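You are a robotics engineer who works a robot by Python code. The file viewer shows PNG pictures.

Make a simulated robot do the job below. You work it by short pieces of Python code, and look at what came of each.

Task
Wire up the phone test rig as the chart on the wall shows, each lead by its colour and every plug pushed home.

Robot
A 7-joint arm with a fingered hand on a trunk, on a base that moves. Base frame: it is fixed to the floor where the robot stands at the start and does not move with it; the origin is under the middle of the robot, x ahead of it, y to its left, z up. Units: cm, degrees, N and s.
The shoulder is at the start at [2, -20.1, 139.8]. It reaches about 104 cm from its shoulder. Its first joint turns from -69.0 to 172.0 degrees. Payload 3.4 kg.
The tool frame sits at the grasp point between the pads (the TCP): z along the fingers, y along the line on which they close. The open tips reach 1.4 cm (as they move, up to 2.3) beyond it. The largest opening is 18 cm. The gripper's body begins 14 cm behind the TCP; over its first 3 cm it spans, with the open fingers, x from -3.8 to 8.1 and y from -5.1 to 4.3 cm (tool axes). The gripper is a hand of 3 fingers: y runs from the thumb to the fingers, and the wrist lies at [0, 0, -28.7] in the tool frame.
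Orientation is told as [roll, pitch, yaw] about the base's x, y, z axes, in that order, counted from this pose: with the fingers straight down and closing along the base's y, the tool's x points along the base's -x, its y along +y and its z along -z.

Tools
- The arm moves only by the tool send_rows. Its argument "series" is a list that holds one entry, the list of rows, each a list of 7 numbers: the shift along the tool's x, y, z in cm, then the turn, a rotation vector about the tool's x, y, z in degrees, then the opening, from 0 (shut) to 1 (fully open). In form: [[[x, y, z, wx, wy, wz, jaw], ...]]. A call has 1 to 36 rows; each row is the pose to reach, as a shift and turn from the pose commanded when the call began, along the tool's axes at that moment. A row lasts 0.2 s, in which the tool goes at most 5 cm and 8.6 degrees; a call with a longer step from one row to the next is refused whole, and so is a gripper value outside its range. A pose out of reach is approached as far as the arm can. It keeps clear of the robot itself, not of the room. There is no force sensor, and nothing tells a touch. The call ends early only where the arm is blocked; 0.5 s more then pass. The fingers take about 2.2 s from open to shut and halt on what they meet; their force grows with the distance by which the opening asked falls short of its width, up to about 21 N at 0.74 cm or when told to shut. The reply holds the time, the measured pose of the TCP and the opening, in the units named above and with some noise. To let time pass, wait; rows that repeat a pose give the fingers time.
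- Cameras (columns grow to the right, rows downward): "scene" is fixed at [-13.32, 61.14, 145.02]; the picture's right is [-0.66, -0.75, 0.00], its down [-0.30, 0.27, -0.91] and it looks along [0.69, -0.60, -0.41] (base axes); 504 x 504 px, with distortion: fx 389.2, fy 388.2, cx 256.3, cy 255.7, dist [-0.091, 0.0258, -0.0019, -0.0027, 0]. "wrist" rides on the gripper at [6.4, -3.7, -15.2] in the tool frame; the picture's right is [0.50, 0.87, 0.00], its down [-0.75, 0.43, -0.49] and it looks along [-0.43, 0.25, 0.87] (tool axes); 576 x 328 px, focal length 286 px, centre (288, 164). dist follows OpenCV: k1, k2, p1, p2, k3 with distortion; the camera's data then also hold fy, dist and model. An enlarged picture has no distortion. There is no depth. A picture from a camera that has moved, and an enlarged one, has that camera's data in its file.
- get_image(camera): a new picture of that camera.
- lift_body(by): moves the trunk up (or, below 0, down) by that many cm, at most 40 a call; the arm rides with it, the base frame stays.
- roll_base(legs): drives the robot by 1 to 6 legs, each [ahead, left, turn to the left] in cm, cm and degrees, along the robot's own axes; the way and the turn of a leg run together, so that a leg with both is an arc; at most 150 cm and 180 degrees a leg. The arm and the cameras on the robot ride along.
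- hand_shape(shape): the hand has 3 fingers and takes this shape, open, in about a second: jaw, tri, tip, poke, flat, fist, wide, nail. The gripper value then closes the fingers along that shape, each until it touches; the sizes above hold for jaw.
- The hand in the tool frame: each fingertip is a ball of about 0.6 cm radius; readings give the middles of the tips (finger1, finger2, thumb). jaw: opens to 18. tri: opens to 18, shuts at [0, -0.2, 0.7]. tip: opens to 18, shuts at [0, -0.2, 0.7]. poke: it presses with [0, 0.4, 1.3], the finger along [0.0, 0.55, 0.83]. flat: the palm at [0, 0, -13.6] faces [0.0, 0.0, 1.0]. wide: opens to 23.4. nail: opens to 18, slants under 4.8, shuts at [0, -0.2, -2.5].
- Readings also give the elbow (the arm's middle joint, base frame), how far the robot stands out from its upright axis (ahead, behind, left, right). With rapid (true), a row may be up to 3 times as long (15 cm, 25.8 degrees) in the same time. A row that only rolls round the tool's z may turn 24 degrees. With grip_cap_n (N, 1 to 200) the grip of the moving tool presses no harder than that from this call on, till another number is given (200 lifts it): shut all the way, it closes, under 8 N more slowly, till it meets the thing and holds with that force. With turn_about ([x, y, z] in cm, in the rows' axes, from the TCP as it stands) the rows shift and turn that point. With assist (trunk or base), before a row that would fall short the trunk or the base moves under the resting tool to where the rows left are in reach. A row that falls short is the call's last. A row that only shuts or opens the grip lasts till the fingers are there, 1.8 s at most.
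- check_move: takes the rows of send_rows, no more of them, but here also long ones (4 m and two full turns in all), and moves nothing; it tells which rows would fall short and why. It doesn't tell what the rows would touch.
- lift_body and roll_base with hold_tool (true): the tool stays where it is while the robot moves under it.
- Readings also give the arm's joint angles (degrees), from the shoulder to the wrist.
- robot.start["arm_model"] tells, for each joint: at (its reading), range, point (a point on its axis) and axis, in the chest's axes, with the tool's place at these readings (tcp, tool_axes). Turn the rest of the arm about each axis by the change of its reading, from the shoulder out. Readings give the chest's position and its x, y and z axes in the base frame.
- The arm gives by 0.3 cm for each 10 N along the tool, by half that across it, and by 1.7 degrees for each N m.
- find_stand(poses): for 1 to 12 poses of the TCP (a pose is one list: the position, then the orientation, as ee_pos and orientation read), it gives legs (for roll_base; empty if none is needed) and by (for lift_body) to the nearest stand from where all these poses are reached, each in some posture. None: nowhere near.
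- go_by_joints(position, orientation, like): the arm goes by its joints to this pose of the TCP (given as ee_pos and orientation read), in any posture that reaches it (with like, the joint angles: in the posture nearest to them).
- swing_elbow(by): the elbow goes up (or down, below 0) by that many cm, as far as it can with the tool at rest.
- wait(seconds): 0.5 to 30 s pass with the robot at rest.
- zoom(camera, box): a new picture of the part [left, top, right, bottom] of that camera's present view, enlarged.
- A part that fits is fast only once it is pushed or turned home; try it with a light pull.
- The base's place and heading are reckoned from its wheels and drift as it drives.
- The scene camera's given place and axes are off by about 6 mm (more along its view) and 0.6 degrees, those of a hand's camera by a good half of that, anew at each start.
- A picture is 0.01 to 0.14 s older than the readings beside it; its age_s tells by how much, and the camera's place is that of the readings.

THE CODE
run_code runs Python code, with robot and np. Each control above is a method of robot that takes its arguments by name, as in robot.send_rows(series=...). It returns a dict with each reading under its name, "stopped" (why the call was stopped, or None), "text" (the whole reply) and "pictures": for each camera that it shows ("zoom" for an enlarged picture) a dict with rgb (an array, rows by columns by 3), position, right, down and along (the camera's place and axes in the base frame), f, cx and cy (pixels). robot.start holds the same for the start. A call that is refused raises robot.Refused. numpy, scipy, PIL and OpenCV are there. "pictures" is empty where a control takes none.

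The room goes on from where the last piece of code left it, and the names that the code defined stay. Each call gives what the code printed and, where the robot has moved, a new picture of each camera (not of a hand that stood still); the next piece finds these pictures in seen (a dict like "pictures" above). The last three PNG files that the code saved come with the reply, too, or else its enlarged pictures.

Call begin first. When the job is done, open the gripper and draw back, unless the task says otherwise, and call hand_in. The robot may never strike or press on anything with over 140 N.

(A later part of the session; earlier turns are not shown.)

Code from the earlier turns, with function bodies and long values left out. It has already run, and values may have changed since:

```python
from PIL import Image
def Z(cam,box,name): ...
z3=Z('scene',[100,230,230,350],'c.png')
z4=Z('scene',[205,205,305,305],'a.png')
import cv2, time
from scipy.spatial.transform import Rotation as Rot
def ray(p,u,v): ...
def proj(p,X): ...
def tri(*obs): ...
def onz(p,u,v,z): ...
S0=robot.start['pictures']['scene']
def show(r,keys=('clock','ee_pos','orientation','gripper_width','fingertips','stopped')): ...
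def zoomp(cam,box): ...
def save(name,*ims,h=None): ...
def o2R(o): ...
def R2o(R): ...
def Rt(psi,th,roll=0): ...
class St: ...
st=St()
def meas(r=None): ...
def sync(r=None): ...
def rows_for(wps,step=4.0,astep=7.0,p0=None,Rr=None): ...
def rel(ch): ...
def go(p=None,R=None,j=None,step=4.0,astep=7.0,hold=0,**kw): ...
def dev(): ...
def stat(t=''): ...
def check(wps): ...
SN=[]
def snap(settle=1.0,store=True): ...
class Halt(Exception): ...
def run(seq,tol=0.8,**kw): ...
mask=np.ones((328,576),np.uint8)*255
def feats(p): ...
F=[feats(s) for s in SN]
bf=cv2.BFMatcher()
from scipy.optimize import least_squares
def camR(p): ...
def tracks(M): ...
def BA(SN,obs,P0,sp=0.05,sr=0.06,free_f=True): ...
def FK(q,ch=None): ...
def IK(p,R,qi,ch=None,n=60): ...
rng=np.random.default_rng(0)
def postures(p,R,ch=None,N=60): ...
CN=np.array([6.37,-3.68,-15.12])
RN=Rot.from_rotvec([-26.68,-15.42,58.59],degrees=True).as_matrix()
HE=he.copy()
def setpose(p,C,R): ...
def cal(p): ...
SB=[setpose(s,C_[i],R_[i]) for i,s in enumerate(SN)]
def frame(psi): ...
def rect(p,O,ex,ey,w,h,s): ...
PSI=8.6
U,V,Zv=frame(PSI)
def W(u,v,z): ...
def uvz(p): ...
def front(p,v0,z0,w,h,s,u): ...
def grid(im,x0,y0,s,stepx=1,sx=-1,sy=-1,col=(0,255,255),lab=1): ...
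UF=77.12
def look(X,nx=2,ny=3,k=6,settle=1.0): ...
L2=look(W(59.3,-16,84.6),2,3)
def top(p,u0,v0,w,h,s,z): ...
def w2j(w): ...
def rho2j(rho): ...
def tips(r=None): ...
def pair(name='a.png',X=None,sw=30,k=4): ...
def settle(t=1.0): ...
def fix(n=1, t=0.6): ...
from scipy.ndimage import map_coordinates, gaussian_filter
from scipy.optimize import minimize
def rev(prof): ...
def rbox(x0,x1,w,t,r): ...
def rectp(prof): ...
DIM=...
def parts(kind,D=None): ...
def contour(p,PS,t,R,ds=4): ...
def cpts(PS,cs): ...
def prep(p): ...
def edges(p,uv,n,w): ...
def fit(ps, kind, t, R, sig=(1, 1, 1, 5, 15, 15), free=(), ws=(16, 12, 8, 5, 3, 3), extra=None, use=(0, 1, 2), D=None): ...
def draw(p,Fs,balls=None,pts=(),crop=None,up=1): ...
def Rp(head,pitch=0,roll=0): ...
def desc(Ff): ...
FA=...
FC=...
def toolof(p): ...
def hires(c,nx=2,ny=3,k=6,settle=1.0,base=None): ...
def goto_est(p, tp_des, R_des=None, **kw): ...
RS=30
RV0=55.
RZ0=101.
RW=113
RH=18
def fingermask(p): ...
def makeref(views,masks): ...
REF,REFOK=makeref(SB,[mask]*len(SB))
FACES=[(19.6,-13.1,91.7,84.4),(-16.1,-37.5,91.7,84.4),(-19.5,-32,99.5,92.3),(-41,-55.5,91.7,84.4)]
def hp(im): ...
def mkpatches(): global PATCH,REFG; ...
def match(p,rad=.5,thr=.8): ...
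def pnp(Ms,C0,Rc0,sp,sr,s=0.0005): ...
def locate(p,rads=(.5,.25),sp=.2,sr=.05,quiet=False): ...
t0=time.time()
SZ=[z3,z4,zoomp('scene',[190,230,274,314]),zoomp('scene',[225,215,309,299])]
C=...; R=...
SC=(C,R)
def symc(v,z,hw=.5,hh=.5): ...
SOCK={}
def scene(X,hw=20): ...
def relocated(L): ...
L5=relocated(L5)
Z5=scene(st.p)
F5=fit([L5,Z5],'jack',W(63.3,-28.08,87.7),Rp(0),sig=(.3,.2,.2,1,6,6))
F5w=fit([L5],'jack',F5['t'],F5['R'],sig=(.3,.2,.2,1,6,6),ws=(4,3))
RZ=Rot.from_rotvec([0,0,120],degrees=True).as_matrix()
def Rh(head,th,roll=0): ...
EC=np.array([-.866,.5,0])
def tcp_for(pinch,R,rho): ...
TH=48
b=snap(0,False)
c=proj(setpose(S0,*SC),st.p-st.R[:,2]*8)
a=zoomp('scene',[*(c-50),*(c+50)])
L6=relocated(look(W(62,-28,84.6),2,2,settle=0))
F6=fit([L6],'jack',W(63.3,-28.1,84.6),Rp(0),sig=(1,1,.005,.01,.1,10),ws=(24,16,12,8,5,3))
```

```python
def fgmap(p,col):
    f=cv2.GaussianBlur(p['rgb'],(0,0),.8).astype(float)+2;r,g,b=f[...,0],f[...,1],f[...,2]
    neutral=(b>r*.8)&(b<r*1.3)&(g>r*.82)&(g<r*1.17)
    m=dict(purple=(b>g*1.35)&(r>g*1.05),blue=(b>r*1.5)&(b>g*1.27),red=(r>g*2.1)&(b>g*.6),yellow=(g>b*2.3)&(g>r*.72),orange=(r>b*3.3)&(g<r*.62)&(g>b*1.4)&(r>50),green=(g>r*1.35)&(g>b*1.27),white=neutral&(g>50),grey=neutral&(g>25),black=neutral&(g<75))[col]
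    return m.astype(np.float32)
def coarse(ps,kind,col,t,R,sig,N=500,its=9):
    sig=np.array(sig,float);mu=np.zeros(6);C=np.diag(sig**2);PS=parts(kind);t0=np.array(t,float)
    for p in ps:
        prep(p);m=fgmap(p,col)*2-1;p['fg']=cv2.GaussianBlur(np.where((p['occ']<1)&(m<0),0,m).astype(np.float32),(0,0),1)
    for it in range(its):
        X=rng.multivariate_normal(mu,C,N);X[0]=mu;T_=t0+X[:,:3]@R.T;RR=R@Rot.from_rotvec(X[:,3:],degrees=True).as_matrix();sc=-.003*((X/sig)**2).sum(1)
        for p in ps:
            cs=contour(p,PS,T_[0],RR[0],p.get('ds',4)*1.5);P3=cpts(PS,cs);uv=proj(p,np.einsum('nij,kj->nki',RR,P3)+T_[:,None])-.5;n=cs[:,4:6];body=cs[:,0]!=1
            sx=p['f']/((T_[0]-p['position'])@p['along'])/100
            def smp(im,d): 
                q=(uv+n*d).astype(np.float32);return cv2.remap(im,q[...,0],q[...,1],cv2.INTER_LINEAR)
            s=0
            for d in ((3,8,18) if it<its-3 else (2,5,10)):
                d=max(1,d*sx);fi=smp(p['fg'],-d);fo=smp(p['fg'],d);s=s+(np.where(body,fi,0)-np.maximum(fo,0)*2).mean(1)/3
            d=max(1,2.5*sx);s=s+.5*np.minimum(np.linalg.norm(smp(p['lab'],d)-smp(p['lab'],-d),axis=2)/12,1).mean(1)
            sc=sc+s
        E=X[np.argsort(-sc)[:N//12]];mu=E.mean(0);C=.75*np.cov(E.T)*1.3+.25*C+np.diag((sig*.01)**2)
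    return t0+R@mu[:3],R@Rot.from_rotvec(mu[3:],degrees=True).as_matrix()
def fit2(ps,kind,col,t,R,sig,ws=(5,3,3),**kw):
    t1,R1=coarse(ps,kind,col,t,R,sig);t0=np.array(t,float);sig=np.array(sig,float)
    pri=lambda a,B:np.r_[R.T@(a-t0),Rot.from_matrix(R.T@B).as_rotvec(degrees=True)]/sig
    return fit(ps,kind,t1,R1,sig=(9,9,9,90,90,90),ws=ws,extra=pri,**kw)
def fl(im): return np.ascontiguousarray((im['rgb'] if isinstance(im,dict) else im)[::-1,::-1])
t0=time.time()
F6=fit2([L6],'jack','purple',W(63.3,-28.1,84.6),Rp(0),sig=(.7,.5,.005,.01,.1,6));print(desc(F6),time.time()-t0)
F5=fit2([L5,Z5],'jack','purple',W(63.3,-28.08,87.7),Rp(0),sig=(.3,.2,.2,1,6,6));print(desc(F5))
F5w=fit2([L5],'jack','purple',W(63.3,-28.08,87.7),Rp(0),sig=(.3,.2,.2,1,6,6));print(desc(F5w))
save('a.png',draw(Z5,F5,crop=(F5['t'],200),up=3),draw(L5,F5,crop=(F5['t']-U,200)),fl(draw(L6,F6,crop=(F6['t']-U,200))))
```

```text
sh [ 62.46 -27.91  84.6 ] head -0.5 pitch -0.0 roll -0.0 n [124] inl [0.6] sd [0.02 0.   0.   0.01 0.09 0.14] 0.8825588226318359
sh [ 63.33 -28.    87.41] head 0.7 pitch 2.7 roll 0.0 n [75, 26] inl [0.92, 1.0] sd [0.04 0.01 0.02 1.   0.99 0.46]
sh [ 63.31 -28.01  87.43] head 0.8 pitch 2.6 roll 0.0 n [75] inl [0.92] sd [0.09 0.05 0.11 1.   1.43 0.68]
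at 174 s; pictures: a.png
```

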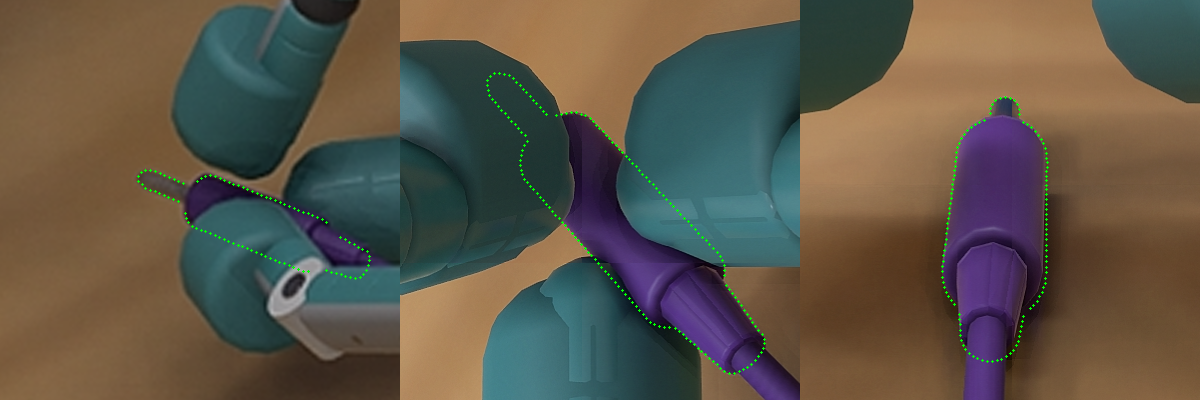

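```python
Z6=scene(F6['t'])
F6b=fit2([L6],'jack','purple',F6['t'],F6['R'],sig=(.7,.3,.4,.01,3,3));print(desc(F6b))
F6c=fit2([L6],'jack','purple',W(62.5,-33,84.6),Rp(0),sig=(.7,.5,.4,.01,3,6));print(desc(F6c))
F6d=fit2([L6],'jack','purple',W(62.5,-33,84.6),Rp(0),sig=(.7,.5,.005,.01,.1,6));print(desc(F6d))
F6e=fit2([SB[2],SB[3],SB[8],SB[9]],'jack','purple',W(63,-33,84.6),Rp(0),sig=(.3,.3,.2,.01,.1,3),ws=(2,2));print(desc(F6e))
save('a.png',draw(Z6,F6b,crop=(F6['t'],300),up=3),fl(draw(L6,F6b,crop=(F6['t']-1.5*U,300),up=2)),fl(draw(L6,F6c,crop=(F6c['t']-1.5*U,300),up=2)))
```

```text
sh [ 62.95 -27.89  84.38] head -0.8 pitch 0.2 roll 0.0 n [138] inl [0.93] sd [0.1  0.01 0.05 0.01 0.35 0.11]
sh [ 63.27 -33.23  84.34] head 0.0 pitch 0.4 roll -0.0 n [143] inl [0.9] sd [0.1  0.03 0.05 0.01 0.34 0.22]
sh [ 62.7 -33.1  84.6] head 0.2 pitch -0.0 roll 0.0 n [98] inl [0.77] sd [0.02 0.01 0.   0.01 0.1  0.17]
sh [ 63.09 -33.21  84.51] head -0.2 pitch 0.0 roll 0.0 n [19, 20, 17, 20] inl [1.0, 1.0, 1.0, 1.0] sd [0.1  0.04 0.11 0.01 0.1  1.18]
at 174 s; pictures: a.png
```

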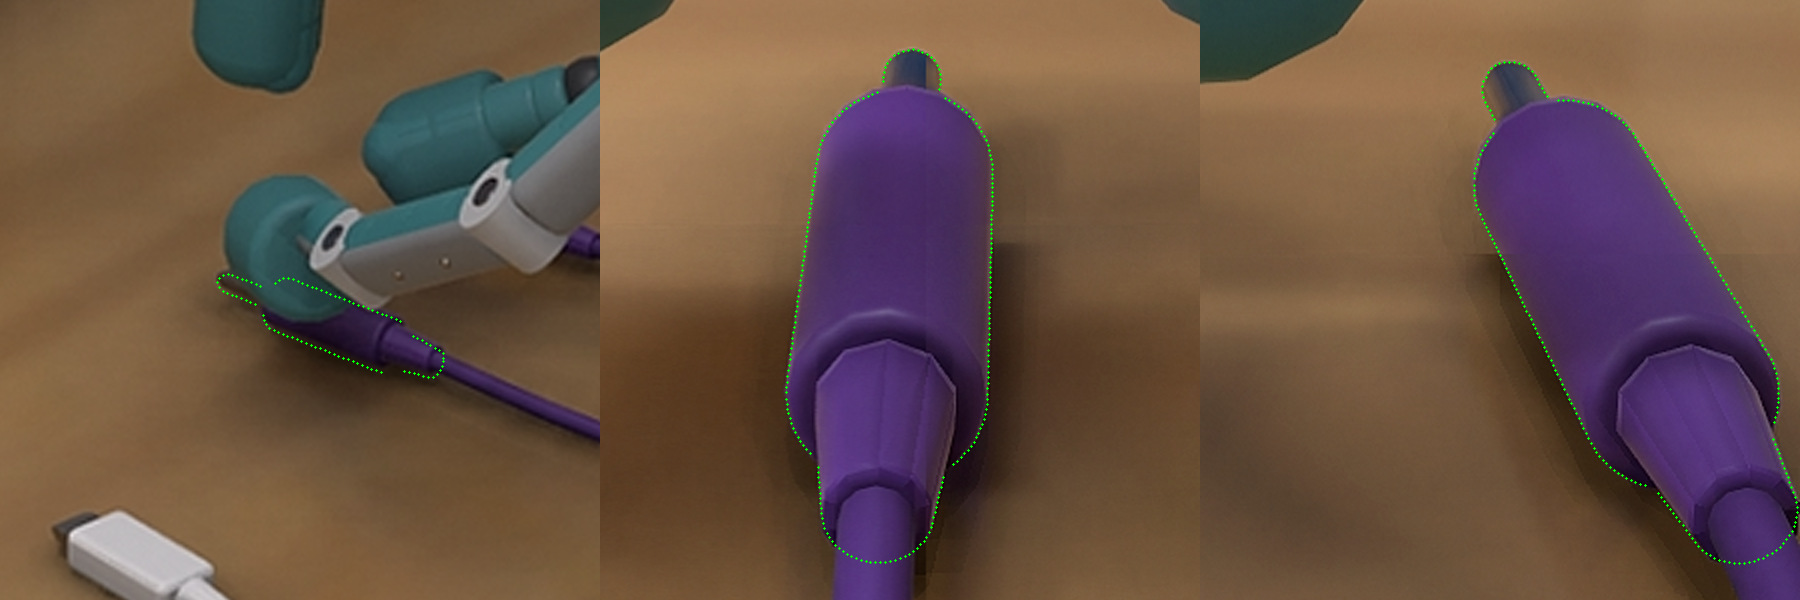

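```python
go(W(62,-28,94),step=2);go(j=0.85)
n0=len(SN)
views=[(W(64,-30,94),0,50),(W(65,-42,93),-8,48),(W(64,-38,96),8,40),(W(64,-22,98),0,50),(W(64,-14,93),8,48),(W(64,-4,93),-5,48),(W(63,6,93),6,48),(W(63,14,94),10,48),(W(58,4,96),5,28),(W(58,-14,96),-10,22)]
check([(v[0],Rh(*v[1:])) for v in views])
for v in views:
    go(v[0],Rh(*v[1:]),step=3,astep=6);snap(1.6);stat()
ims=[fl(s) for s in SN[n0:]]
Image.fromarray(np.vstack([np.hstack(ims[i:i+2]) for i in range(0,len(ims)-1,2)])).save('a.png')
```

```text
every row is in reach
fingertips at the last pose, as now bent (base frame): [[55.9, 2.1, 93.7], [67.3, -5.4, 98.5], [55.6, -12.2, 93.9]]
 t 179.3 pos [67.73, -19.98, 94.03] dev [-0.04  0.11  0.03] [-0.27  0.13  0.07] w 15.38 elb [12.0, -37.08, 111.33] q [19.8, 49.0, -37.5, 105.4, 21.6, -47.5, -21.8]
 t 182.4 pos [70.43, -31.9, 93.09] dev [-0.12 -0.09  0.09] [-0.11  0.04  0.3 ] w 15.38 elb [12.9, -38.56, 113.66] q [23.5, 52.3, -35.8, 94.0, 29.5, -43.8, -24.8]
 t 185.2 pos [68.97, -28.05, 96.08] dev [ 0.01 -0.05  0.08] [-0.38 -0.15  0.1 ] w 15.38 elb [14.97, -41.11, 118.82] q [34.4, 58.3, -42.6, 97.6, 54.1, -50.8, -45.7]
 t 188.6 pos [66.4, -12.2, 98.11] dev [-0.17 -0.02  0.11] [0.04 0.05 0.24] w 15.38 elb [14.81, -34.84, 110.52] q [24.2, 45.0, -42.4, 113.3, 15.9, -59.0, -15.1]
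 t 191.6 pos [65.35, -4.2, 92.93] dev [-0.02  0.07 -0.07] [-0.01  0.07  0.26] w 15.38 elb [15.51, -31.5, 108.24] q [24.7, 39.4, -48.4, 109.7, 14.9, -55.8, -19.5]
 t 194.7 pos [63.79, 5.65, 92.98] dev [-0.09  0.03 -0.02] [0.01 0.07 0.36] w 15.38 elb [17.66, -20.43, 102.79] q [24.6, 20.8, -53.0, 105.8, -5.8, -73.4, -5.8]
 t 197.7 pos [61.36, 15.47, 92.95] dev [-0.03  0.12 -0.05] [-0.07  0.1  -0.  ] w 15.38 elb [18.83, -16.88, 102.72] q [26.0, 15.8, -58.6, 105.2, -4.9, -71.8, -10.3]
 t 200.5 pos [60.08, 23.17, 93.92] dev [-0.12 -0.09 -0.08] [ 0.03  0.16 -0.04] w 15.38 elb [20.11, -11.75, 102.3] q [28.2, 8.4, -62.3, 101.2, -6.0, -73.2, -10.9]
 t 204.2 pos [56.73, 12.67, 95.97] dev [-0.02  0.04 -0.03] [-0.08  0.02  0.04] w 15.38 elb [22.55, -14.94, 104.82] q [32.3, 12.8, -52.3, 112.0, 15.3, -99.2, -16.0]
 t 208.4 pos [59.32, -5.27, 95.98] dev [-0.12 -0.1  -0.02] [ 0.08 -0.02  0.24] w 15.38 elb [21.22, -22.89, 106.26] q [31.0, 23.8, -37.4, 111.9, 24.3, -103.4, -16.0]
at 208 s; pictures: scene, wrist, a.png
```

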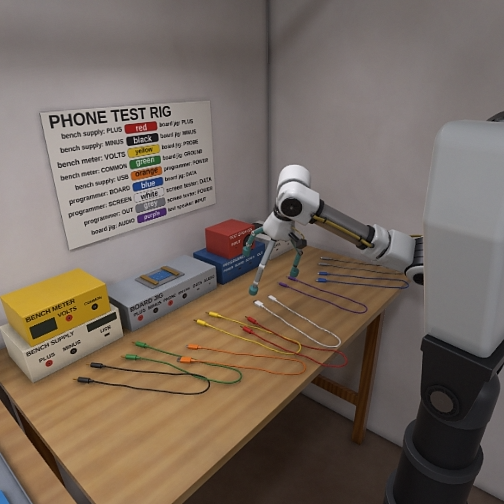

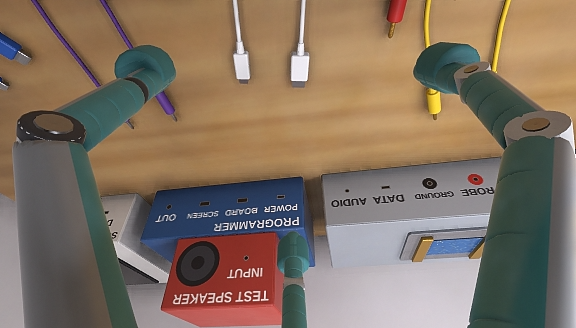

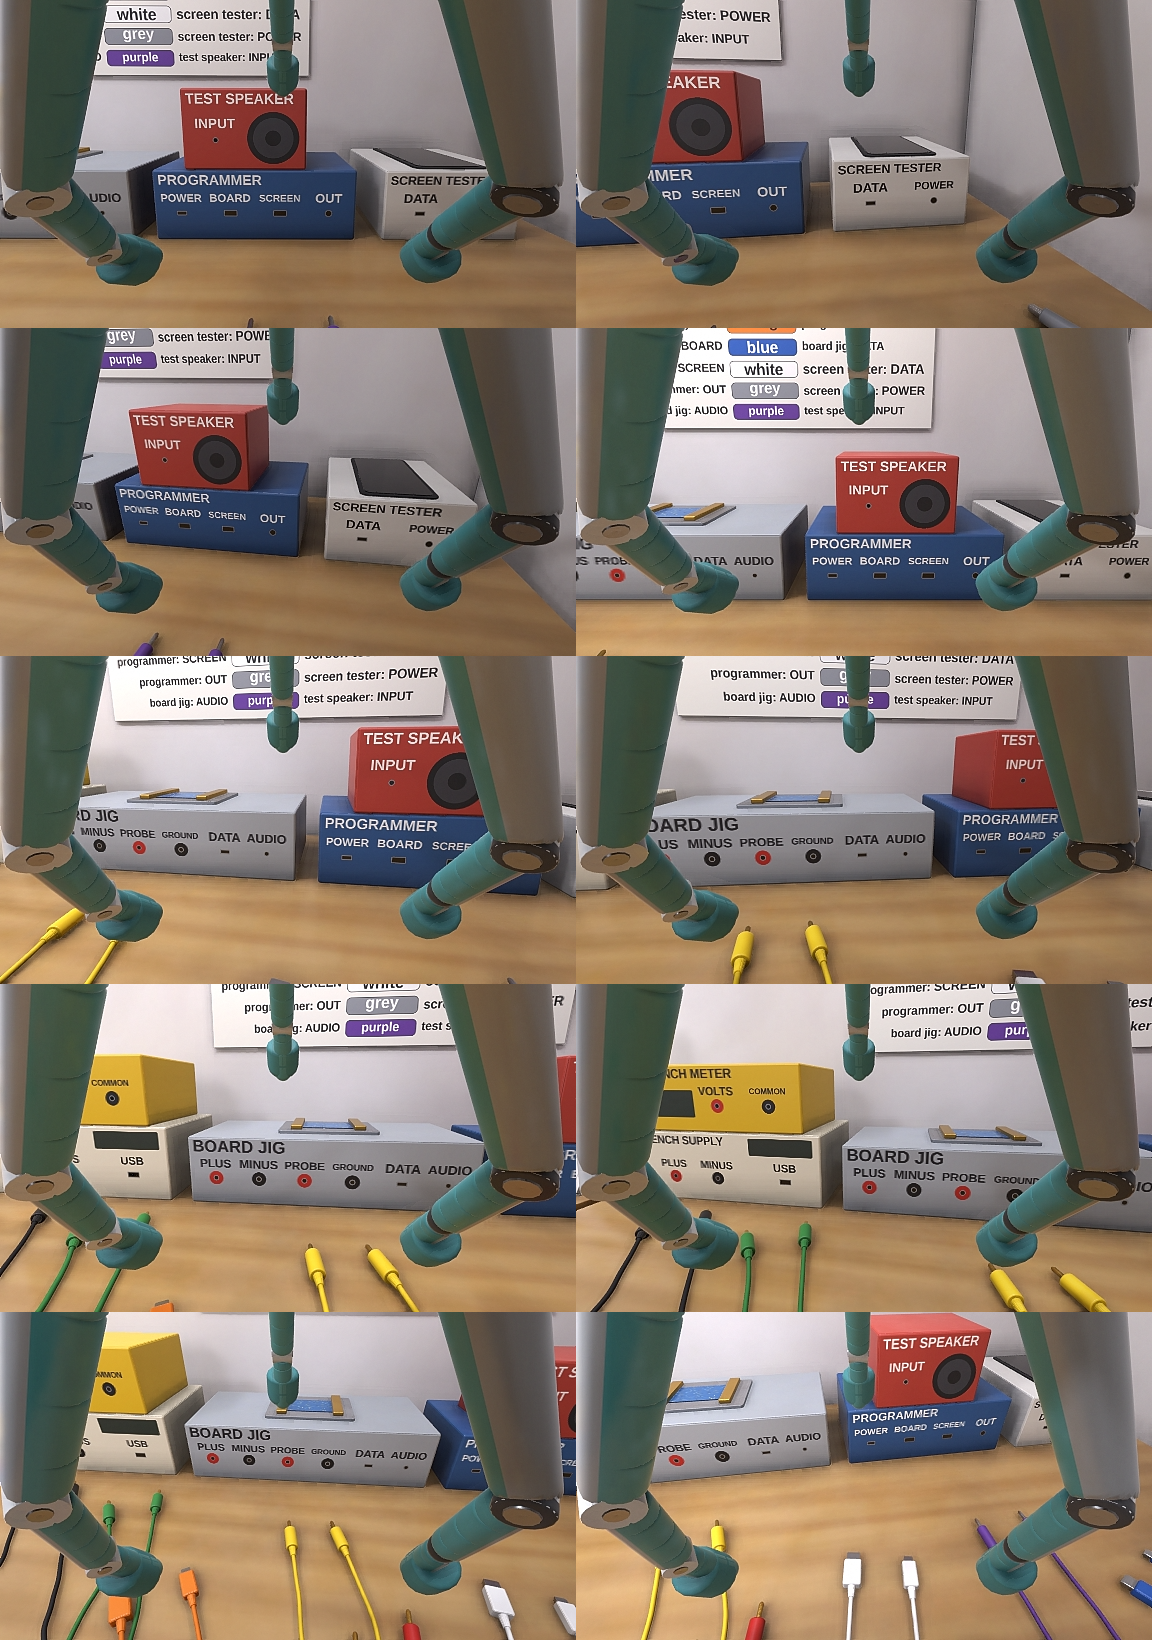

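```python
F+=[feats(s) for s in SN[len(F):]]
SNc=[cal(s) for s in SN]
M=[]
for i in range(len(SN)):
    for j in range(i+1,len(SN)):
        for m,m2 in bf.knnMatch(F[i][1],F[j][1],k=2):
            if m.distance<0.72*m2.distance:
                a=F[i][0][m.queryIdx];b=F[j][0][m.trainIdx]
                X,e=tri((SNc[i],*a),(SNc[j],*b))
                if e[0]<0.15 and 83.8<X[2]<135 and 72<X@U<100 and -60<X[1]<70: M.append((i,m.queryIdx,j,m.trainIdx))
T=[t for t in tracks(M) if len(t)>=4]
obs=[];P0=[]
for t in T:
    X,e=tri(*[(SNc[i],*(F[i][0][a]+.125)) for i,a in t])
    if max(e)<0.35:
        for i,a in t: obs.append((i,len(P0),*(F[i][0][a]+.125)))
        P0.append(X)
obs=np.array(obs);P0=np.array(P0);print(len(P0),len(obs),np.bincount(obs[:,0].astype(int)))
HEold=HE.copy();HE=np.zeros(6);SN0=[cal(s) for s in SN];HE=HEold.copy()
(he,f_,d_,P_,C_,R_),m=BA(SN0,obs,P0,sp=.045,sr=.05,free_f=False);print(np.round(he,3).tolist(),m);print(d_.std(0));print(d_)
def ballpx(h):
    q=(np.array([0,0,.71])-CN-RN@h[:3])@(RN@Rot.from_rotvec(h[3:],degrees=True).as_matrix());return q[:2]/q[2]*1717
print(ballpx(he),ballpx(HEold))
```

```text
805 4290 [ 71 220 280 200 101 163 173  23 138 182  90 198 352 158 355 329 349 305 211 105  95 192]
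[-0.257, 0.057, -0.296, -0.094, -0.343, 0.045] 0.07933864653495992
[0.03 0.04 0.04 0.03 0.04 0.03]
[[-0.01  0.01  0.02 -0.01 -0.    0.01]
 [-0.01  0.07  0.07  0.02  0.03  0.  ]
 [-0.    0.01 -0.03 -0.06  0.02 -0.02]
 [ 0.    0.01  0.02  0.02 -0.05 -0.05]
 [-0.02 -0.08 -0.   -0.04  0.02  0.  ]
 [ 0.01  0.02  0.03  0.02 -0.07  0.07]
 [ 0.03  0.05 -0.01  0.    0.06  0.04]
 [ 0.04 -0.02  0.02 -0.01 -0.03 -0.02]
 [-0.06  0.02 -0.06 -0.01  0.06  0.02]
 [-0.02 -0.01 -0.04 -0.02 -0.    0.01]
 [ 0.01 -0.01 -0.02 -0.   -0.   -0.02]
 [ 0.02 -0.01 -0.    0.02 -0.04  0.02]
 [ 0.05 -0.05 -0.05  0.05  0.03  0.01]
 [ 0.05 -0.    0.04  0.02 -0.02 -0.  ]
 [-0.04  0.06 -0.01  0.02  0.09 -0.01]
 [ 0.03 -0.01 -0.06 -0.06 -0.03 -0.05]
 [-0.03 -0.06  0.04 -0.02  0.    0.02]
 [ 0.    0.01 -0.04  0.01  0.01 -0.06]
 [ 0.   -0.03  0.   -0.03 -0.07  0.02]
 [ 0.02  0.05  0.04  0.04  0.   -0.  ]
 [-0.06 -0.02  0.05  0.02 -0.02 -0.03]
 [-0.02 -0.    0.   -0.02 -0.01  0.03]]
[  35.48 -142.06] [  34.47 -141.82]
at 208 s; pictures: none, as the robot has not moved
```

```python
HE=he.copy();SB=[setpose(s,C_[i],R_[i]) for i,s in enumerate(SN)]
Q=uvz(P_);Q=Q[(np.abs(Q[:,0]-77.15)<.35)]
k=np.ones(len(Q),bool)
for it in range(5):
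    A_=np.c_[np.ones(len(Q)),Q[:,1],Q[:,2]-87];c=np.linalg.lstsq(A_[k],Q[k,0],rcond=None)[0];e=Q[:,0]-A_@c;k=np.abs(e)<2.5*np.median(np.abs(e))
print('plane',c.round(4).tolist(),np.std(e[k]))
for a,b in [(-56,-40),(-38,-15),(-13,5),(5,19),(20,50)]:
    s=k&(Q[:,1]>a)&(Q[:,1]<b);print(a,b,s.sum(),np.median(Q[s,0]) if s.any() else None)
PSI=PSI-np.degrees(np.arctan(c[1]));U,V,Zv=frame(PSI);UF=float(np.median(uvz(P_)[np.abs(uvz(P_)[:,0]-77.15)<.25,0]));print(PSI,UF)
REF,REFOK=makeref(SB,[mask]*len(SB));mkpatches();print(len(PATCH))
def sockets(names):
    for nm,hw in names.items():
        _,v,z=uvz(SOCK[nm]);a=symc(v,z,hw,.55);SOCK[nm]=W(UF,a[0],a[1]);print(nm,np.round(a,3).tolist())
sockets(dict(jPLUS=.6,jMINUS=.6,jPROBE=.6,jGROUND=.6,jDATA=.8,jAUDIO=.5,pPOWER=.8,pBOARD=1,pSCREEN=1,pOUT=.6,sDATA=.8,sPOWER=.6,INPUT=.5))
C,R=SC
for rad in (.5,.3):
    Ms=np.vstack([match(setpose(z,C,R),rad,.75) for z in SZ]);C,R,x,e=pnp(Ms,S0['position'],camR(S0),.7,.6,s=0.0002);print(len(Ms),x,np.median(e)*2335,(e<.0005).sum())
SC=(C,R)
def recal(L): return relocated(L)
L6=recal(L6);L5=recal(L5)
F6b=fit2([L6],'jack','purple',F6['t'],F6['R'],sig=(.7,.3,.4,.01,3,3));print(desc(F6b))
F6c=fit2([L6],'jack','purple',W(62.5,-33,84.6),Rp(0),sig=(.7,.5,.4,.01,3,6));print(desc(F6c))
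Image.fromarray(grid(REF[:,5*RS:].copy(),RV0-5,RZ0,RS)).resize((1800,300)).save('a.png')
```

```text
plane [77.2501, 0.0034, 0.0005] 0.023044489025734454
-56 -40 78 77.09053845284383
-38 -15 266 77.1741284524751
-13 5 61 77.2349190620487
5 19 27 77.27717241614066
20 50 1 77.38280454318812
8.404429289551384 77.25249913305035
444
jPLUS [15.743, 87.203, 0.985]
jMINUS [10.737, 87.203, 0.986]
jPROBE [5.546, 87.203, 0.985]
jGROUND [0.252, 87.199, 0.99]
jDATA [-5.054, 87.192, 0.996]
jAUDIO [-9.854, 87.189, 0.994]
pPOWER [-18.566, 86.946, 0.147]
pBOARD [-23.877, 87.189, 0.985]
pSCREEN [-29.277, 87.188, 0.988]
pOUT [-34.579, 87.193, 0.991]
sDATA [-44.594, 87.19, 0.998]
sPOWER [-51.614, 87.189, 0.998]
INPUT [-22.532, 94.926, 0.058]
934 [-0.48 -0.39 -0.22 -0.19 -0.57  0.71] 0.16062226982262184 931
941 [-0.48 -0.39 -0.22 -0.19 -0.57  0.71] 0.15179245840662242 938
loc n 210 inl 200 med px 0.06 shift [ 0.05 -0.02 -0.  ] rot [-0.01 -0.03  0.05]
loc n 142 inl 131 med px 0.06 shift [ 0.01  0.08 -0.02] rot [ 0.01 -0.   -0.  ]
sh [ 63.02 -27.68  84.51] head -0.7 pitch 0.1 roll 0.0 n [138] inl [0.92] sd [0.1  0.01 0.05 0.01 0.35 0.11]
sh [ 63.35 -33.02  84.48] head 0.2 pitch 0.3 roll -0.0 n [143] inl [0.9] sd [0.1  0.03 0.05 0.01 0.34 0.22]
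at 208 s; pictures: a.png
```

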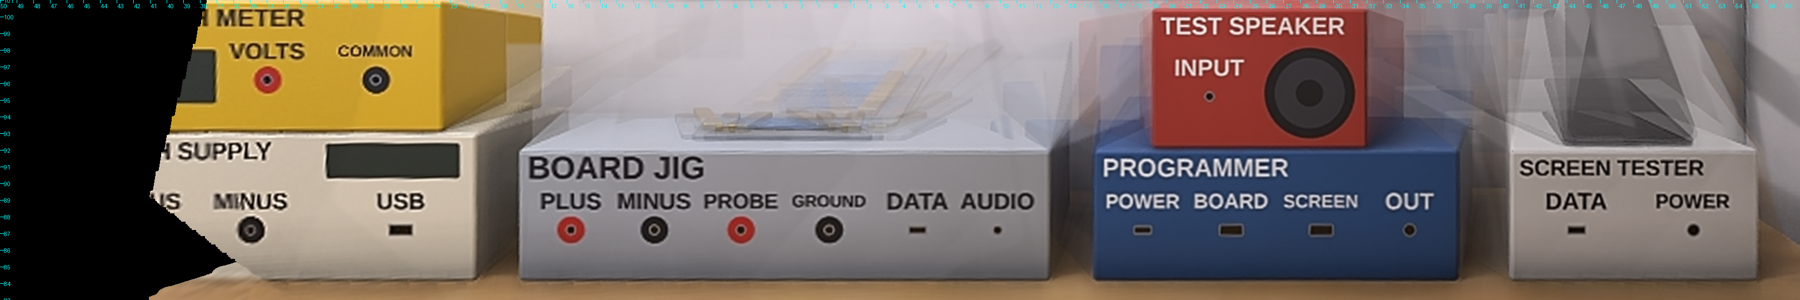

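```python
SOCK['pPOWER']=W(UF,-18.57,87.19);SOCK['INPUT']=W(UF,-22.56,95.19);sockets(dict(pPOWER=.8,INPUT=.5))
for v in (-5,-27,-48):
    x=int((RV0-v)*RS);col=REF[:,x-30:x+30].astype(float).mean(1);g=np.linalg.norm(np.diff(col,axis=0),axis=1);y0=int((RZ0-85)*RS);i=y0+g[y0:].argmax();print('bottom',RZ0-(i+1)/RS)
def recal0(L): 
    q=cal(L['base']);return setpose(L,q['position'],camR(q))
Z6=setpose(Z6,*SC);Z5=setpose(Z5,*SC)
for s in SB: s['ds']=1.5;s['ws']=.4
Fx=fit2([L6,Z5,SB[2],SB[3],SB[8],SB[9],SB[21]],'jack','purple',W(63.2,-33,84.6),Rp(0),sig=(.3,.3,.2,.01,2,3),free=('R','L','r','l'));print(desc(Fx),Fx['D'])
Fy=fit2([L6,Z6],'jack','purple',F6b['t'],F6b['R'],sig=(.3,.3,.2,.01,2,3),free=('R','L','r','l'));print(desc(Fy),Fy['D'])
L2=recal0(L2)
Z7=scene(W(60,-16,84.5))
FA=fit2([L2,Z7,SB[21],SB[20],SB[3],SB[5]],'A','white',W(61.3,-13.9,84.6),Rp(-11),sig=(.3,.3,.2,.1,.5,3),free=('w','t','L','pw','pt','l','c','d'));print(desc(FA),{k:round(float(v),3) for k,v in FA['D'].items()})
FC=fit2([L2,Z7,SB[21],SB[20],SB[3],SB[5]],'C','white',W(60.3,-18.95,84.5),Rp(-11),sig=(.3,.3,.2,.1,.5,3),free=('w','t','L','pw','pt','l','c','d'));print(desc(FC),{k:round(float(v),3) for k,v in FC['D'].items()})
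save('a.png',draw(Z7,[FA,FC],crop=(W(60,-16,84.5),300),up=3),draw(L2,FA,crop=(FA['t']-U,300),up=2),draw(L2,FC,crop=(FC['t']-U,300),up=2))
```

```text
pPOWER [-18.562, 87.193, 0.99]
INPUT [-22.57, 95.208, 0.993]
bottom 84.13333333333333
bottom 84.16666666666667
bottom 84.26666666666667
sh [ 63.29 -33.    84.52] head -0.1 pitch -0.1 roll -0.0 n [144, 9, 50, 54, 47, 57, 11] inl [0.92, 0.89, 1.0, 1.0, 1.0, 1.0, 1.0] sd [0.05 0.01 0.02 0.01 0.66 0.37] {'R': np.float64(0.4916979576301191), 'L': np.float64(2.6611266396756363), 'r': np.float64(0.17158766518366123), 'l': np.float64(1.3063465238161938), 'c': 0.16, 'rt': 0.1, 's0': 0.36, 's1': 0.26, 'sl': 0.97}
sh [ 63.07 -27.68  84.5 ] head -0.7 pitch -0.0 roll 0.0 n [137, 54] inl [0.97, 0.93] sd [0.05 0.   0.02 0.01 0.6  0.11] {'R': np.float64(0.49465027402900025), 'L': np.float64(2.6672105403008732), 'r': np.float64(0.16911033542322335), 'l': np.float64(1.3088207319969192), 'c': 0.16, 'rt': 0.1, 's0': 0.36, 's1': 0.26, 'sl': 0.97}
Traceback (most recent call last):
  File "code34", line 11, in <module>
    L2=recal0(L2)
  File "code34", line 6, in recal0
    q=cal(L['base']);return setpose(L,q['position'],camR(q))
          ~^^^^^^^^
KeyError: 'base'
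at 208 s; pictures: none, as the robot has not moved
```

```python
DIM['jack'].update(R=.494,L=2.665,l=1.31)
ZB=84.72
ZAX=dict(jack=84.51)
def headof(Ff): return Rot.from_matrix(Ff['R']).as_euler('xyz',degrees=True)[2]-PSI
def halfw(kind): D=DIM[kind];return D['R'] if 'R' in D else D['w']/2
def view(X,nx=1,ny=2,k=6,settle=1.0,loc=True,quiet=True):
    b=snap(settle,store=False);q=cal(b)
    if loc: q=locate(q,quiet=quiet,sr=.04)
    L=hires(proj(q,X),nx,ny,k,base=b);L=setpose(L,q['position'],camR(q));L['low']=q;return L
def ontable(L,kind,col,t,head,s=(.6,.4,5)):
    t=np.array(t,float);t[2]=ZAX[kind]
    return fit2([L],kind,col,t,Rp(head),sig=(s[0],s[1],.02,.01 if 'R' in DIM[kind] else 1,.5,s[2]))
def hover(Ff,col,th=48,back=2.0,dh=0,clear=.35,hz=2.2):
    kind=Ff['kind'];rho=(halfw(kind)+.6+clear)/.866;R=Rh(headof(Ff)+dh,th)
    pin=Ff['t']-back*Ff['R'][:,0];pin[2]=ZB;tg=tcp_for(pin,R,rho)
    if np.linalg.norm((st.p-tg)[:2])>2: go(np.r_[tg[:2],max(st.p[2],tg[2]+5)],R,j=rho2j(rho),step=3,astep=6)
    go(tg+[0,0,hz],R,j=rho2j(rho),step=1.5)
    L=view(Ff['t']-1.5*Ff['R'][:,0],settle=1.2);G=ontable(L,kind,col,Ff['t'],headof(Ff));print('hover',desc(G));return L,G
def pinch(L,Ff,th=48,back=2.0,dh=0,clear=.35,press=.15,sq=.85,lift=2.6):
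    kind=Ff['kind'];rc=(halfw(kind)+.6)/.866;rho=rc+clear/.866;R=Rh(headof(Ff)+dh,th)
    pin=Ff['t']-back*Ff['R'][:,0];pin[2]=ZB
    goto_est(L,tcp_for(pin,R,rho)+[0,0,1.0],R,step=1);go(st.p-[0,0,1.0],step=.4,hold=2)
    print(' down',tips().round(2).tolist())
    go(st.p+tcp_for(pin,R,rc)-tcp_for(pin,R,rho)-[0,0,press],j=w2j(2*rc-1.2),hold=2)
    go(j=w2j(2*rc-1.2-sq),hold=3)
    print(' shut',tips().round(2).tolist(),st.r['gripper_width'],'dev',dev()[0])
    if lift: go(st.p+[0,0,lift],step=.5)
    st.g=dict(kind=kind,t=R.T@(Ff['t']-tcp_for(pin,R,rc))+[0,0,.1],R=R.T@Ff['R'])
def inhand(col,sig=(.25,.15,.2,5,5,4),use_scene=False,settle=1.0,quiet=True):
    g=st.g;kind=g['kind'];L=view(st.p+st.R@g['t']-1.5*st.R@g['R'][:,0],1,2,settle=settle,quiet=quiet);tp,tR=toolof(L)
    sig=list(sig)
    if 'R' in DIM[kind]: sig[3]=.01
    ps=[L]+([scene(tp)] if use_scene else [])
    G=fit2(ps,kind,col,tp+tR@g['t'],tR@g['R'],sig=sig);st.g=dict(kind=kind,t=tR.T@(G['t']-tp),R=tR.T@G['R'])
    G['tip']=G['t']+G['R'][:,0]*DIM[kind]['l'];G['ps']=ps
    print('hand',desc(G),'tip',uvz(G['tip']),'tool',st.g['t']);return L,G
def pic(L,G,name='a.png',pts=(),sc=True):
    ims=[fl(draw(L,G,pts=pts))]
    if sc:
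        Zs=G['ps'][1] if len(G.get('ps',[]))>1 else scene(G['t']);ims.append(draw(Zs,G,crop=(G['t'],328),up=3,pts=pts))
    save(name,*ims)
go(j=rho2j(1.7))
L,G=hover(Fy,'purple')
pinch(L,G)
L,G=inhand('purple');L,G=inhand('purple',use_scene=True,settle=0);pic(L,G);print(tips())
```

```text
hover sh [ 63.09 -27.67  84.51] head -0.7 pitch -0.1 roll -0.0 n [128] inl [0.95] sd [0.04 0.   0.02 0.01 0.23 0.11]
 down [[61.04, -26.04, 84.81], [62.77, -27.51, 86.71], [61.02, -28.98, 84.72]]
 shut [[61.6, -27.0, 85.42], [61.52, -27.96, 85.52], [61.11, -28.39, 84.89]] 0.71 dev [-0.09 -0.06  0.3 ]
hand sh [ 63.07 -27.58  86.72] head -1.3 pitch -0.9 roll -0.1 n [4] inl [0.75] sd [0.22 0.07 0.09 0.23 3.5  3.03] tip [ 64.38 -27.6   86.7 ] tool [-0.45  0.27  2.45]
hand sh [ 63.1  -27.58  86.71] head -1.1 pitch -0.8 roll -0.1 n [5, 1] inl [0.6, 0.0] sd [0.23 0.12 0.08 0.09 1.46 2.04] tip [ 64.4  -27.6   86.69] tool [-0.46  0.28  2.47]
[[ 61.16 -26.87  87.16]
 [ 62.1  -27.54  88.08]
 [ 61.16 -28.36  87.19]]
at 223 s; pictures: scene, wrist, a.png
```

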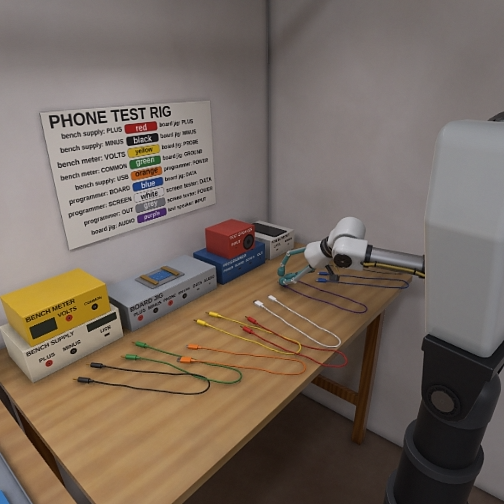

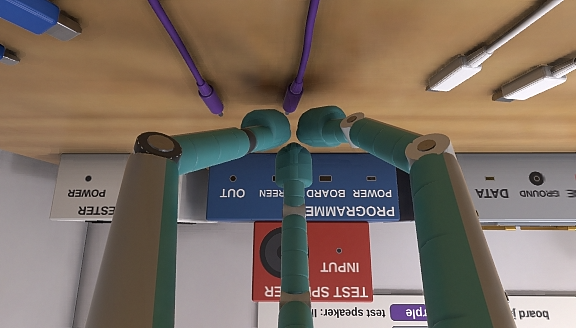

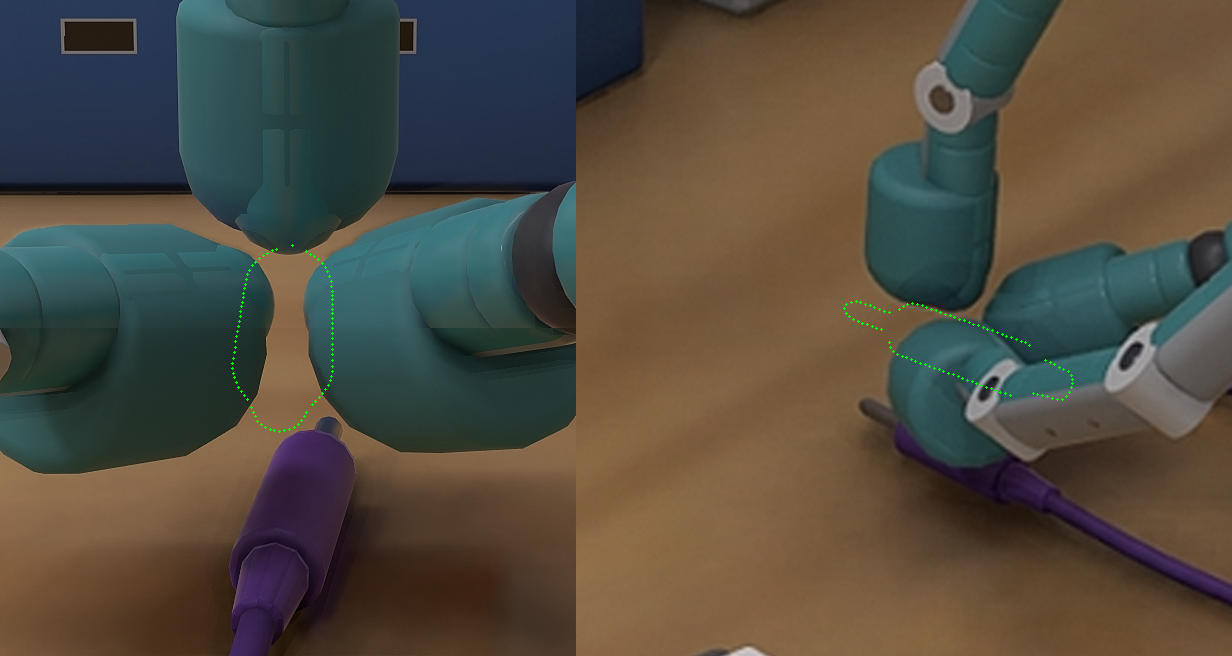

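```python
go(j=rho2j(1.7),hold=1)
L=view(W(62,-27.6,84.5));G=ontable(L,'jack','purple',W(63,-27.9,84.5),-8,s=(.6,.5,7));print(desc(G))
L,G=hover(G,'purple')
kind='jack';rc=1.1/.866;rho=rc+.35/.866;R=Rh(headof(G),48);pin=G['t']-2*G['R'][:,0];pin[2]=ZB
goto_est(L,tcp_for(pin,R,rho)+[0,0,1.0],R,step=1);go(st.p-[0,0,1.0],step=.4,hold=2);print(tips().round(2).tolist(),st.r['fingertips'])
go(st.p+tcp_for(pin,R,rc)-tcp_for(pin,R,rho),j=w2j(2*rc-1.2),hold=2,grip_cap_n=5);print(tips().round(2).tolist(),st.r['fingertips'],st.r['gripper_width'])
L1_=view(st.p,loc=False)
go(j=w2j(2*rc-1.2-.4),hold=3);print(tips().round(2).tolist(),st.r['fingertips'],st.r['gripper_width'],dev()[0])
L2_=view(st.p,loc=False);print(tips().round(2).tolist(),st.r['fingertips'],st.r['gripper_width'],dev()[0])
go(st.p+[0,0,1.5],step=.4)
L3_=view(st.p,loc=False);print(tips().round(2).tolist(),st.r['fingertips'],st.r['gripper_width'],dev()[0])
save('a.png',fl(L1_),fl(L2_),fl(L3_))
```

```text
sh [ 63.08 -27.88  84.51] head -9.3 pitch -0.1 roll -0.0 n [128] inl [0.95] sd [0.04 0.01 0.02 0.01 0.23 0.13]
hover sh [ 63.09 -27.87  84.51] head -9.3 pitch -0.1 roll -0.0 n [126] inl [0.98] sd [0.04 0.   0.02 0.01 0.22 0.11]
[[61.43, -26.09, 84.81], [62.95, -28.03, 86.61], [60.96, -29.1, 84.81]] [[1.51, 0.91, 0.73], [-1.53, 0.75, 0.87], [-0.03, -1.72, 0.74]]
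[[61.45, -26.68, 84.91], [62.18, -27.59, 85.86], [61.09, -28.44, 84.79]] [[0.78, 0.5, 0.64], [-0.73, 0.47, 0.64], [-0.01, -1.12, 0.66]] 1.06
[[61.47, -26.54, 84.71], [62.34, -27.61, 85.94], [61.07, -28.42, 84.77]] [[0.98, 0.54, 0.77], [-0.87, 0.56, 0.71], [0.03, -1.13, 0.66]] 0.93 [0.   0.1  0.05]
[[61.41, -26.44, 84.71], [62.35, -27.61, 85.94], [61.08, -28.42, 84.77]] [[1.07, 0.59, 0.71], [-0.87, 0.56, 0.71], [0.03, -1.13, 0.66]] 1.06 [0.01 0.1  0.05]
[[61.37, -26.6, 86.26], [62.19, -27.68, 87.37], [60.91, -28.49, 86.2]] [[0.88, 0.62, 0.73], [-0.87, 0.56, 0.71], [0.03, -1.13, 0.66]] 0.91 [-0.14  0.01 -0.02]
at 236 s; pictures: scene, wrist, a.png
```

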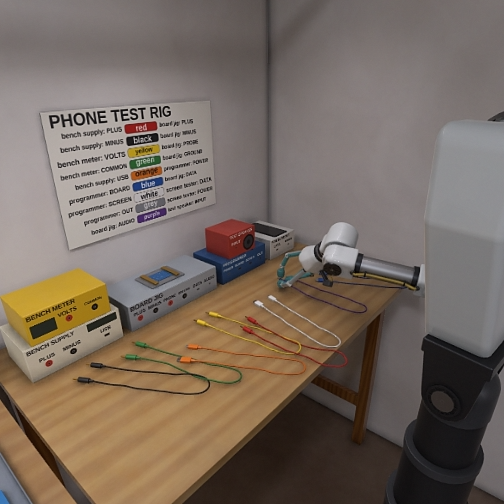

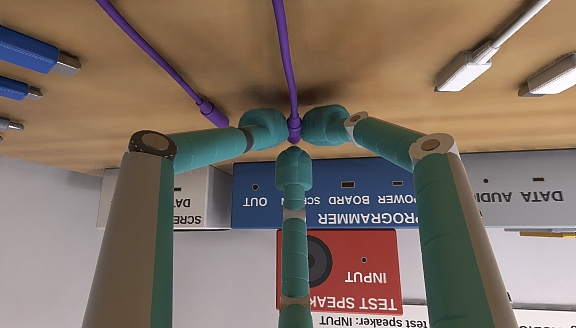

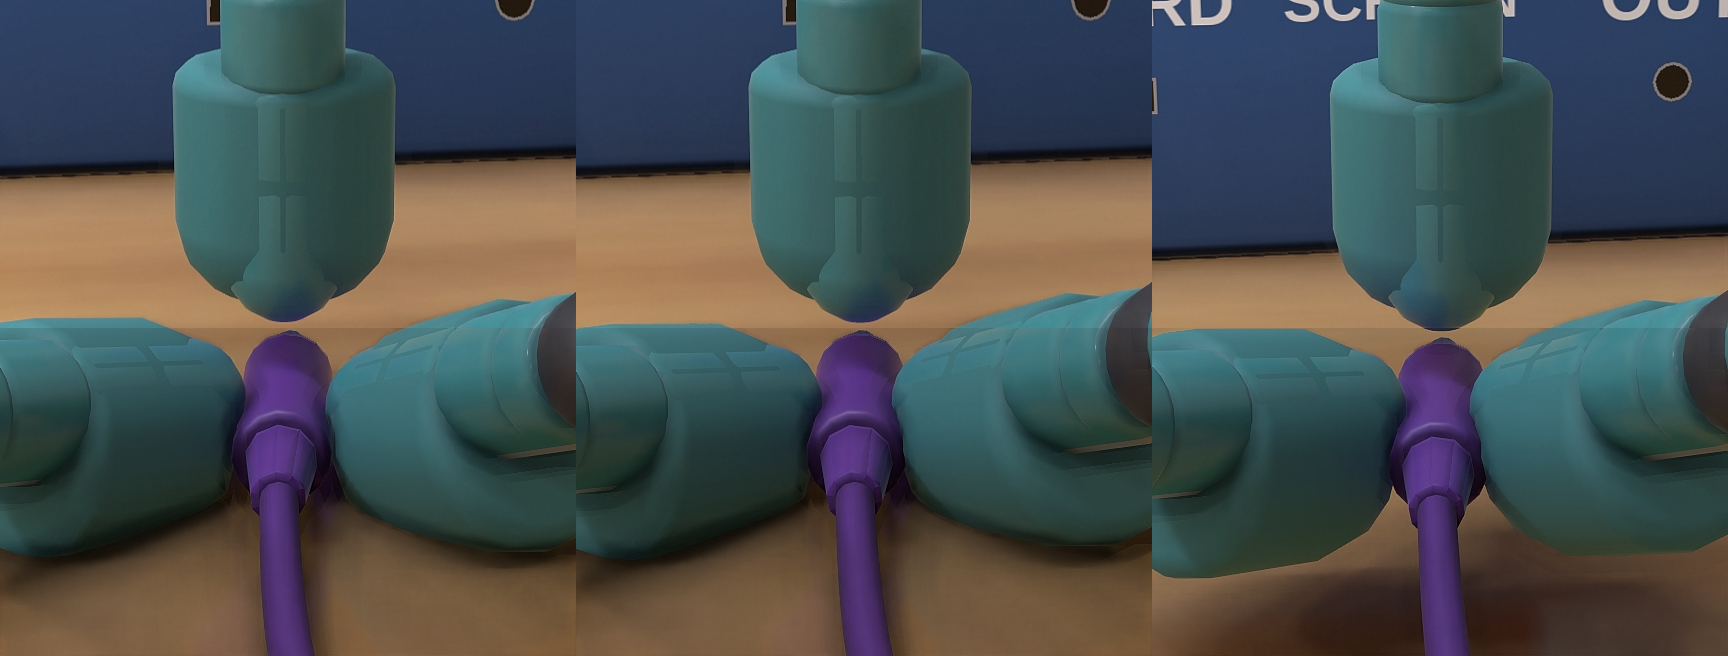

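```python
def contour(p,PS,t,R,ds=4,inner=False):
    H=[]
    for Pn in PS:
        uv=proj(p,Pn@R.T+t).astype(np.float32);ix=cv2.convexHull(uv,returnPoints=False)[:,0];H.append((ix,uv))
    out=[];vd=t-p['position'];behind=vd@R[:,0]/np.linalg.norm(vd)>.6 and p.get('inner',True) and not p.get('noin',False)
    for k,(ix,uv) in enumerate(H):
        h=uv[ix];cen=h.mean(0);e=np.roll(h,-1,0)-h;ln=np.linalg.norm(e,axis=1);cs=np.r_[0,np.cumsum(ln)]
        for s in np.arange(ds/2,cs[-1],ds):
            i=np.searchsorted(cs,s)-1;a=(s-cs[i])/ln[i];q=h[i]+a*e[i];n=np.array([e[i,1],-e[i,0]])/ln[i]
            if n@(q-cen)<0:n=-n
            hid=any(cv2.pointPolygonTest(H[m][1][H[m][0]],(float(q[0]),float(q[1])),True)>-2.0 for m in range(len(H)) if m!=k)
            if hid and not(k==2 and behind): continue
            out.append((k,ix[i],ix[(i+1)%len(ix)],a,n[0],n[1],hid))
    return np.array(out)
def coarse(ps,kind,col,t,R,sig,N=500,its=9):
    sig=np.array(sig,float);mu=np.zeros(6);C=np.diag(sig**2);PS=parts(kind);t0=np.array(t,float)
    for p in ps:
        prep(p);m=fgmap(p,col)*2-1;p['fg']=cv2.GaussianBlur(np.where((p['occ']<1)&(m<0),0,m).astype(np.float32),(0,0),1)
    for it in range(its):
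        X=rng.multivariate_normal(mu,C,N);X[0]=mu;T_=t0+X[:,:3]@R.T;RR=R@Rot.from_rotvec(X[:,3:],degrees=True).as_matrix();sc=-.003*((X/sig)**2).sum(1)
        for p in ps:
            cs=contour(p,PS,T_[0],RR[0],p.get('ds',4)*1.5);P3=cpts(PS,cs);uv=proj(p,np.einsum('nij,kj->nki',RR,P3)+T_[:,None])-.5;n=cs[:,4:6];body=cs[:,0]!=1;outer=cs[:,6]==0
            sx=p['f']/((T_[0]-p['position'])@p['along'])/100
            def smp(im,d): 
                q=(uv+n*d).astype(np.float32);return cv2.remap(im,q[...,0],q[...,1],cv2.INTER_LINEAR)
            s=0
            for d in ((3,8,18) if it<its-3 else (2,5,10)):
                d=max(1,d*sx);fi=smp(p['fg'],-d);fo=smp(p['fg'],d);s=s+(np.where(body,fi,0)-np.maximum(fo,0)*2)[:,outer].mean(1)/3
            d=max(1,2.5*sx);s=s+.6*np.minimum(np.linalg.norm(smp(p['lab'],d)-smp(p['lab'],-d),axis=2)/12,1).mean(1)
            sc=sc+s
        E=X[np.argsort(-sc)[:N//12]];mu=E.mean(0);C=.75*np.cov(E.T)*1.3+.25*C+np.diag((sig*.01)**2)
    return t0+R@mu[:3],R@Rot.from_rotvec(mu[3:],degrees=True).as_matrix()
def pic(L,G,name='a.png',pts=(),sc=True,h=300):
    ims=[fl(draw(L,G,pts=pts,crop=(G['t']-1.3*G['R'][:,0],h),up=2))]
    if sc:
        Zs=G['ps'][1] if len(G.get('ps',[]))>1 else scene(G['t']);ims.append(draw(Zs,G,crop=(G['t'],h),up=4,pts=pts))
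    save(name,*ims)
st.g=dict(kind=kind,t=R.T@(G['t']-tcp_for(pin,R,rc))+[0,0,.1],R=R.T@G['R']);g0=dict(st.g);print(g0['t'])
go(st.p+[0,0,1.3],step=.5)
L,G=inhand('purple');pic(L,G,'a.png');st.g=dict(g0);L,G=inhand('purple',use_scene=True,settle=0);pic(L,G,'b.png');print(tips())
```

```text
[-0.47  0.27  2.44]
hand sh [ 63.28 -27.81  87.24] head -7.5 pitch 2.7 roll 0.1 n [116] inl [0.84] sd [0.11 0.01 0.04 0.01 0.26 0.15] tip [ 64.58 -27.98  87.3 ] tool [-0.49  0.38  2.51]
hand sh [ 63.2  -27.8   87.26] head -7.5 pitch 2.6 roll 0.1 n [116, 31] inl [0.74, 0.97] sd [0.06 0.01 0.02 0.01 0.2  0.15] tip [ 64.5  -27.97  87.32] tool [-0.46  0.36  2.43]
[[ 61.5  -26.65  87.65]
 [ 62.38 -27.8   88.78]
 [ 61.09 -28.61  87.61]]
at 239 s; pictures: scene, wrist, a.png, b.png
```

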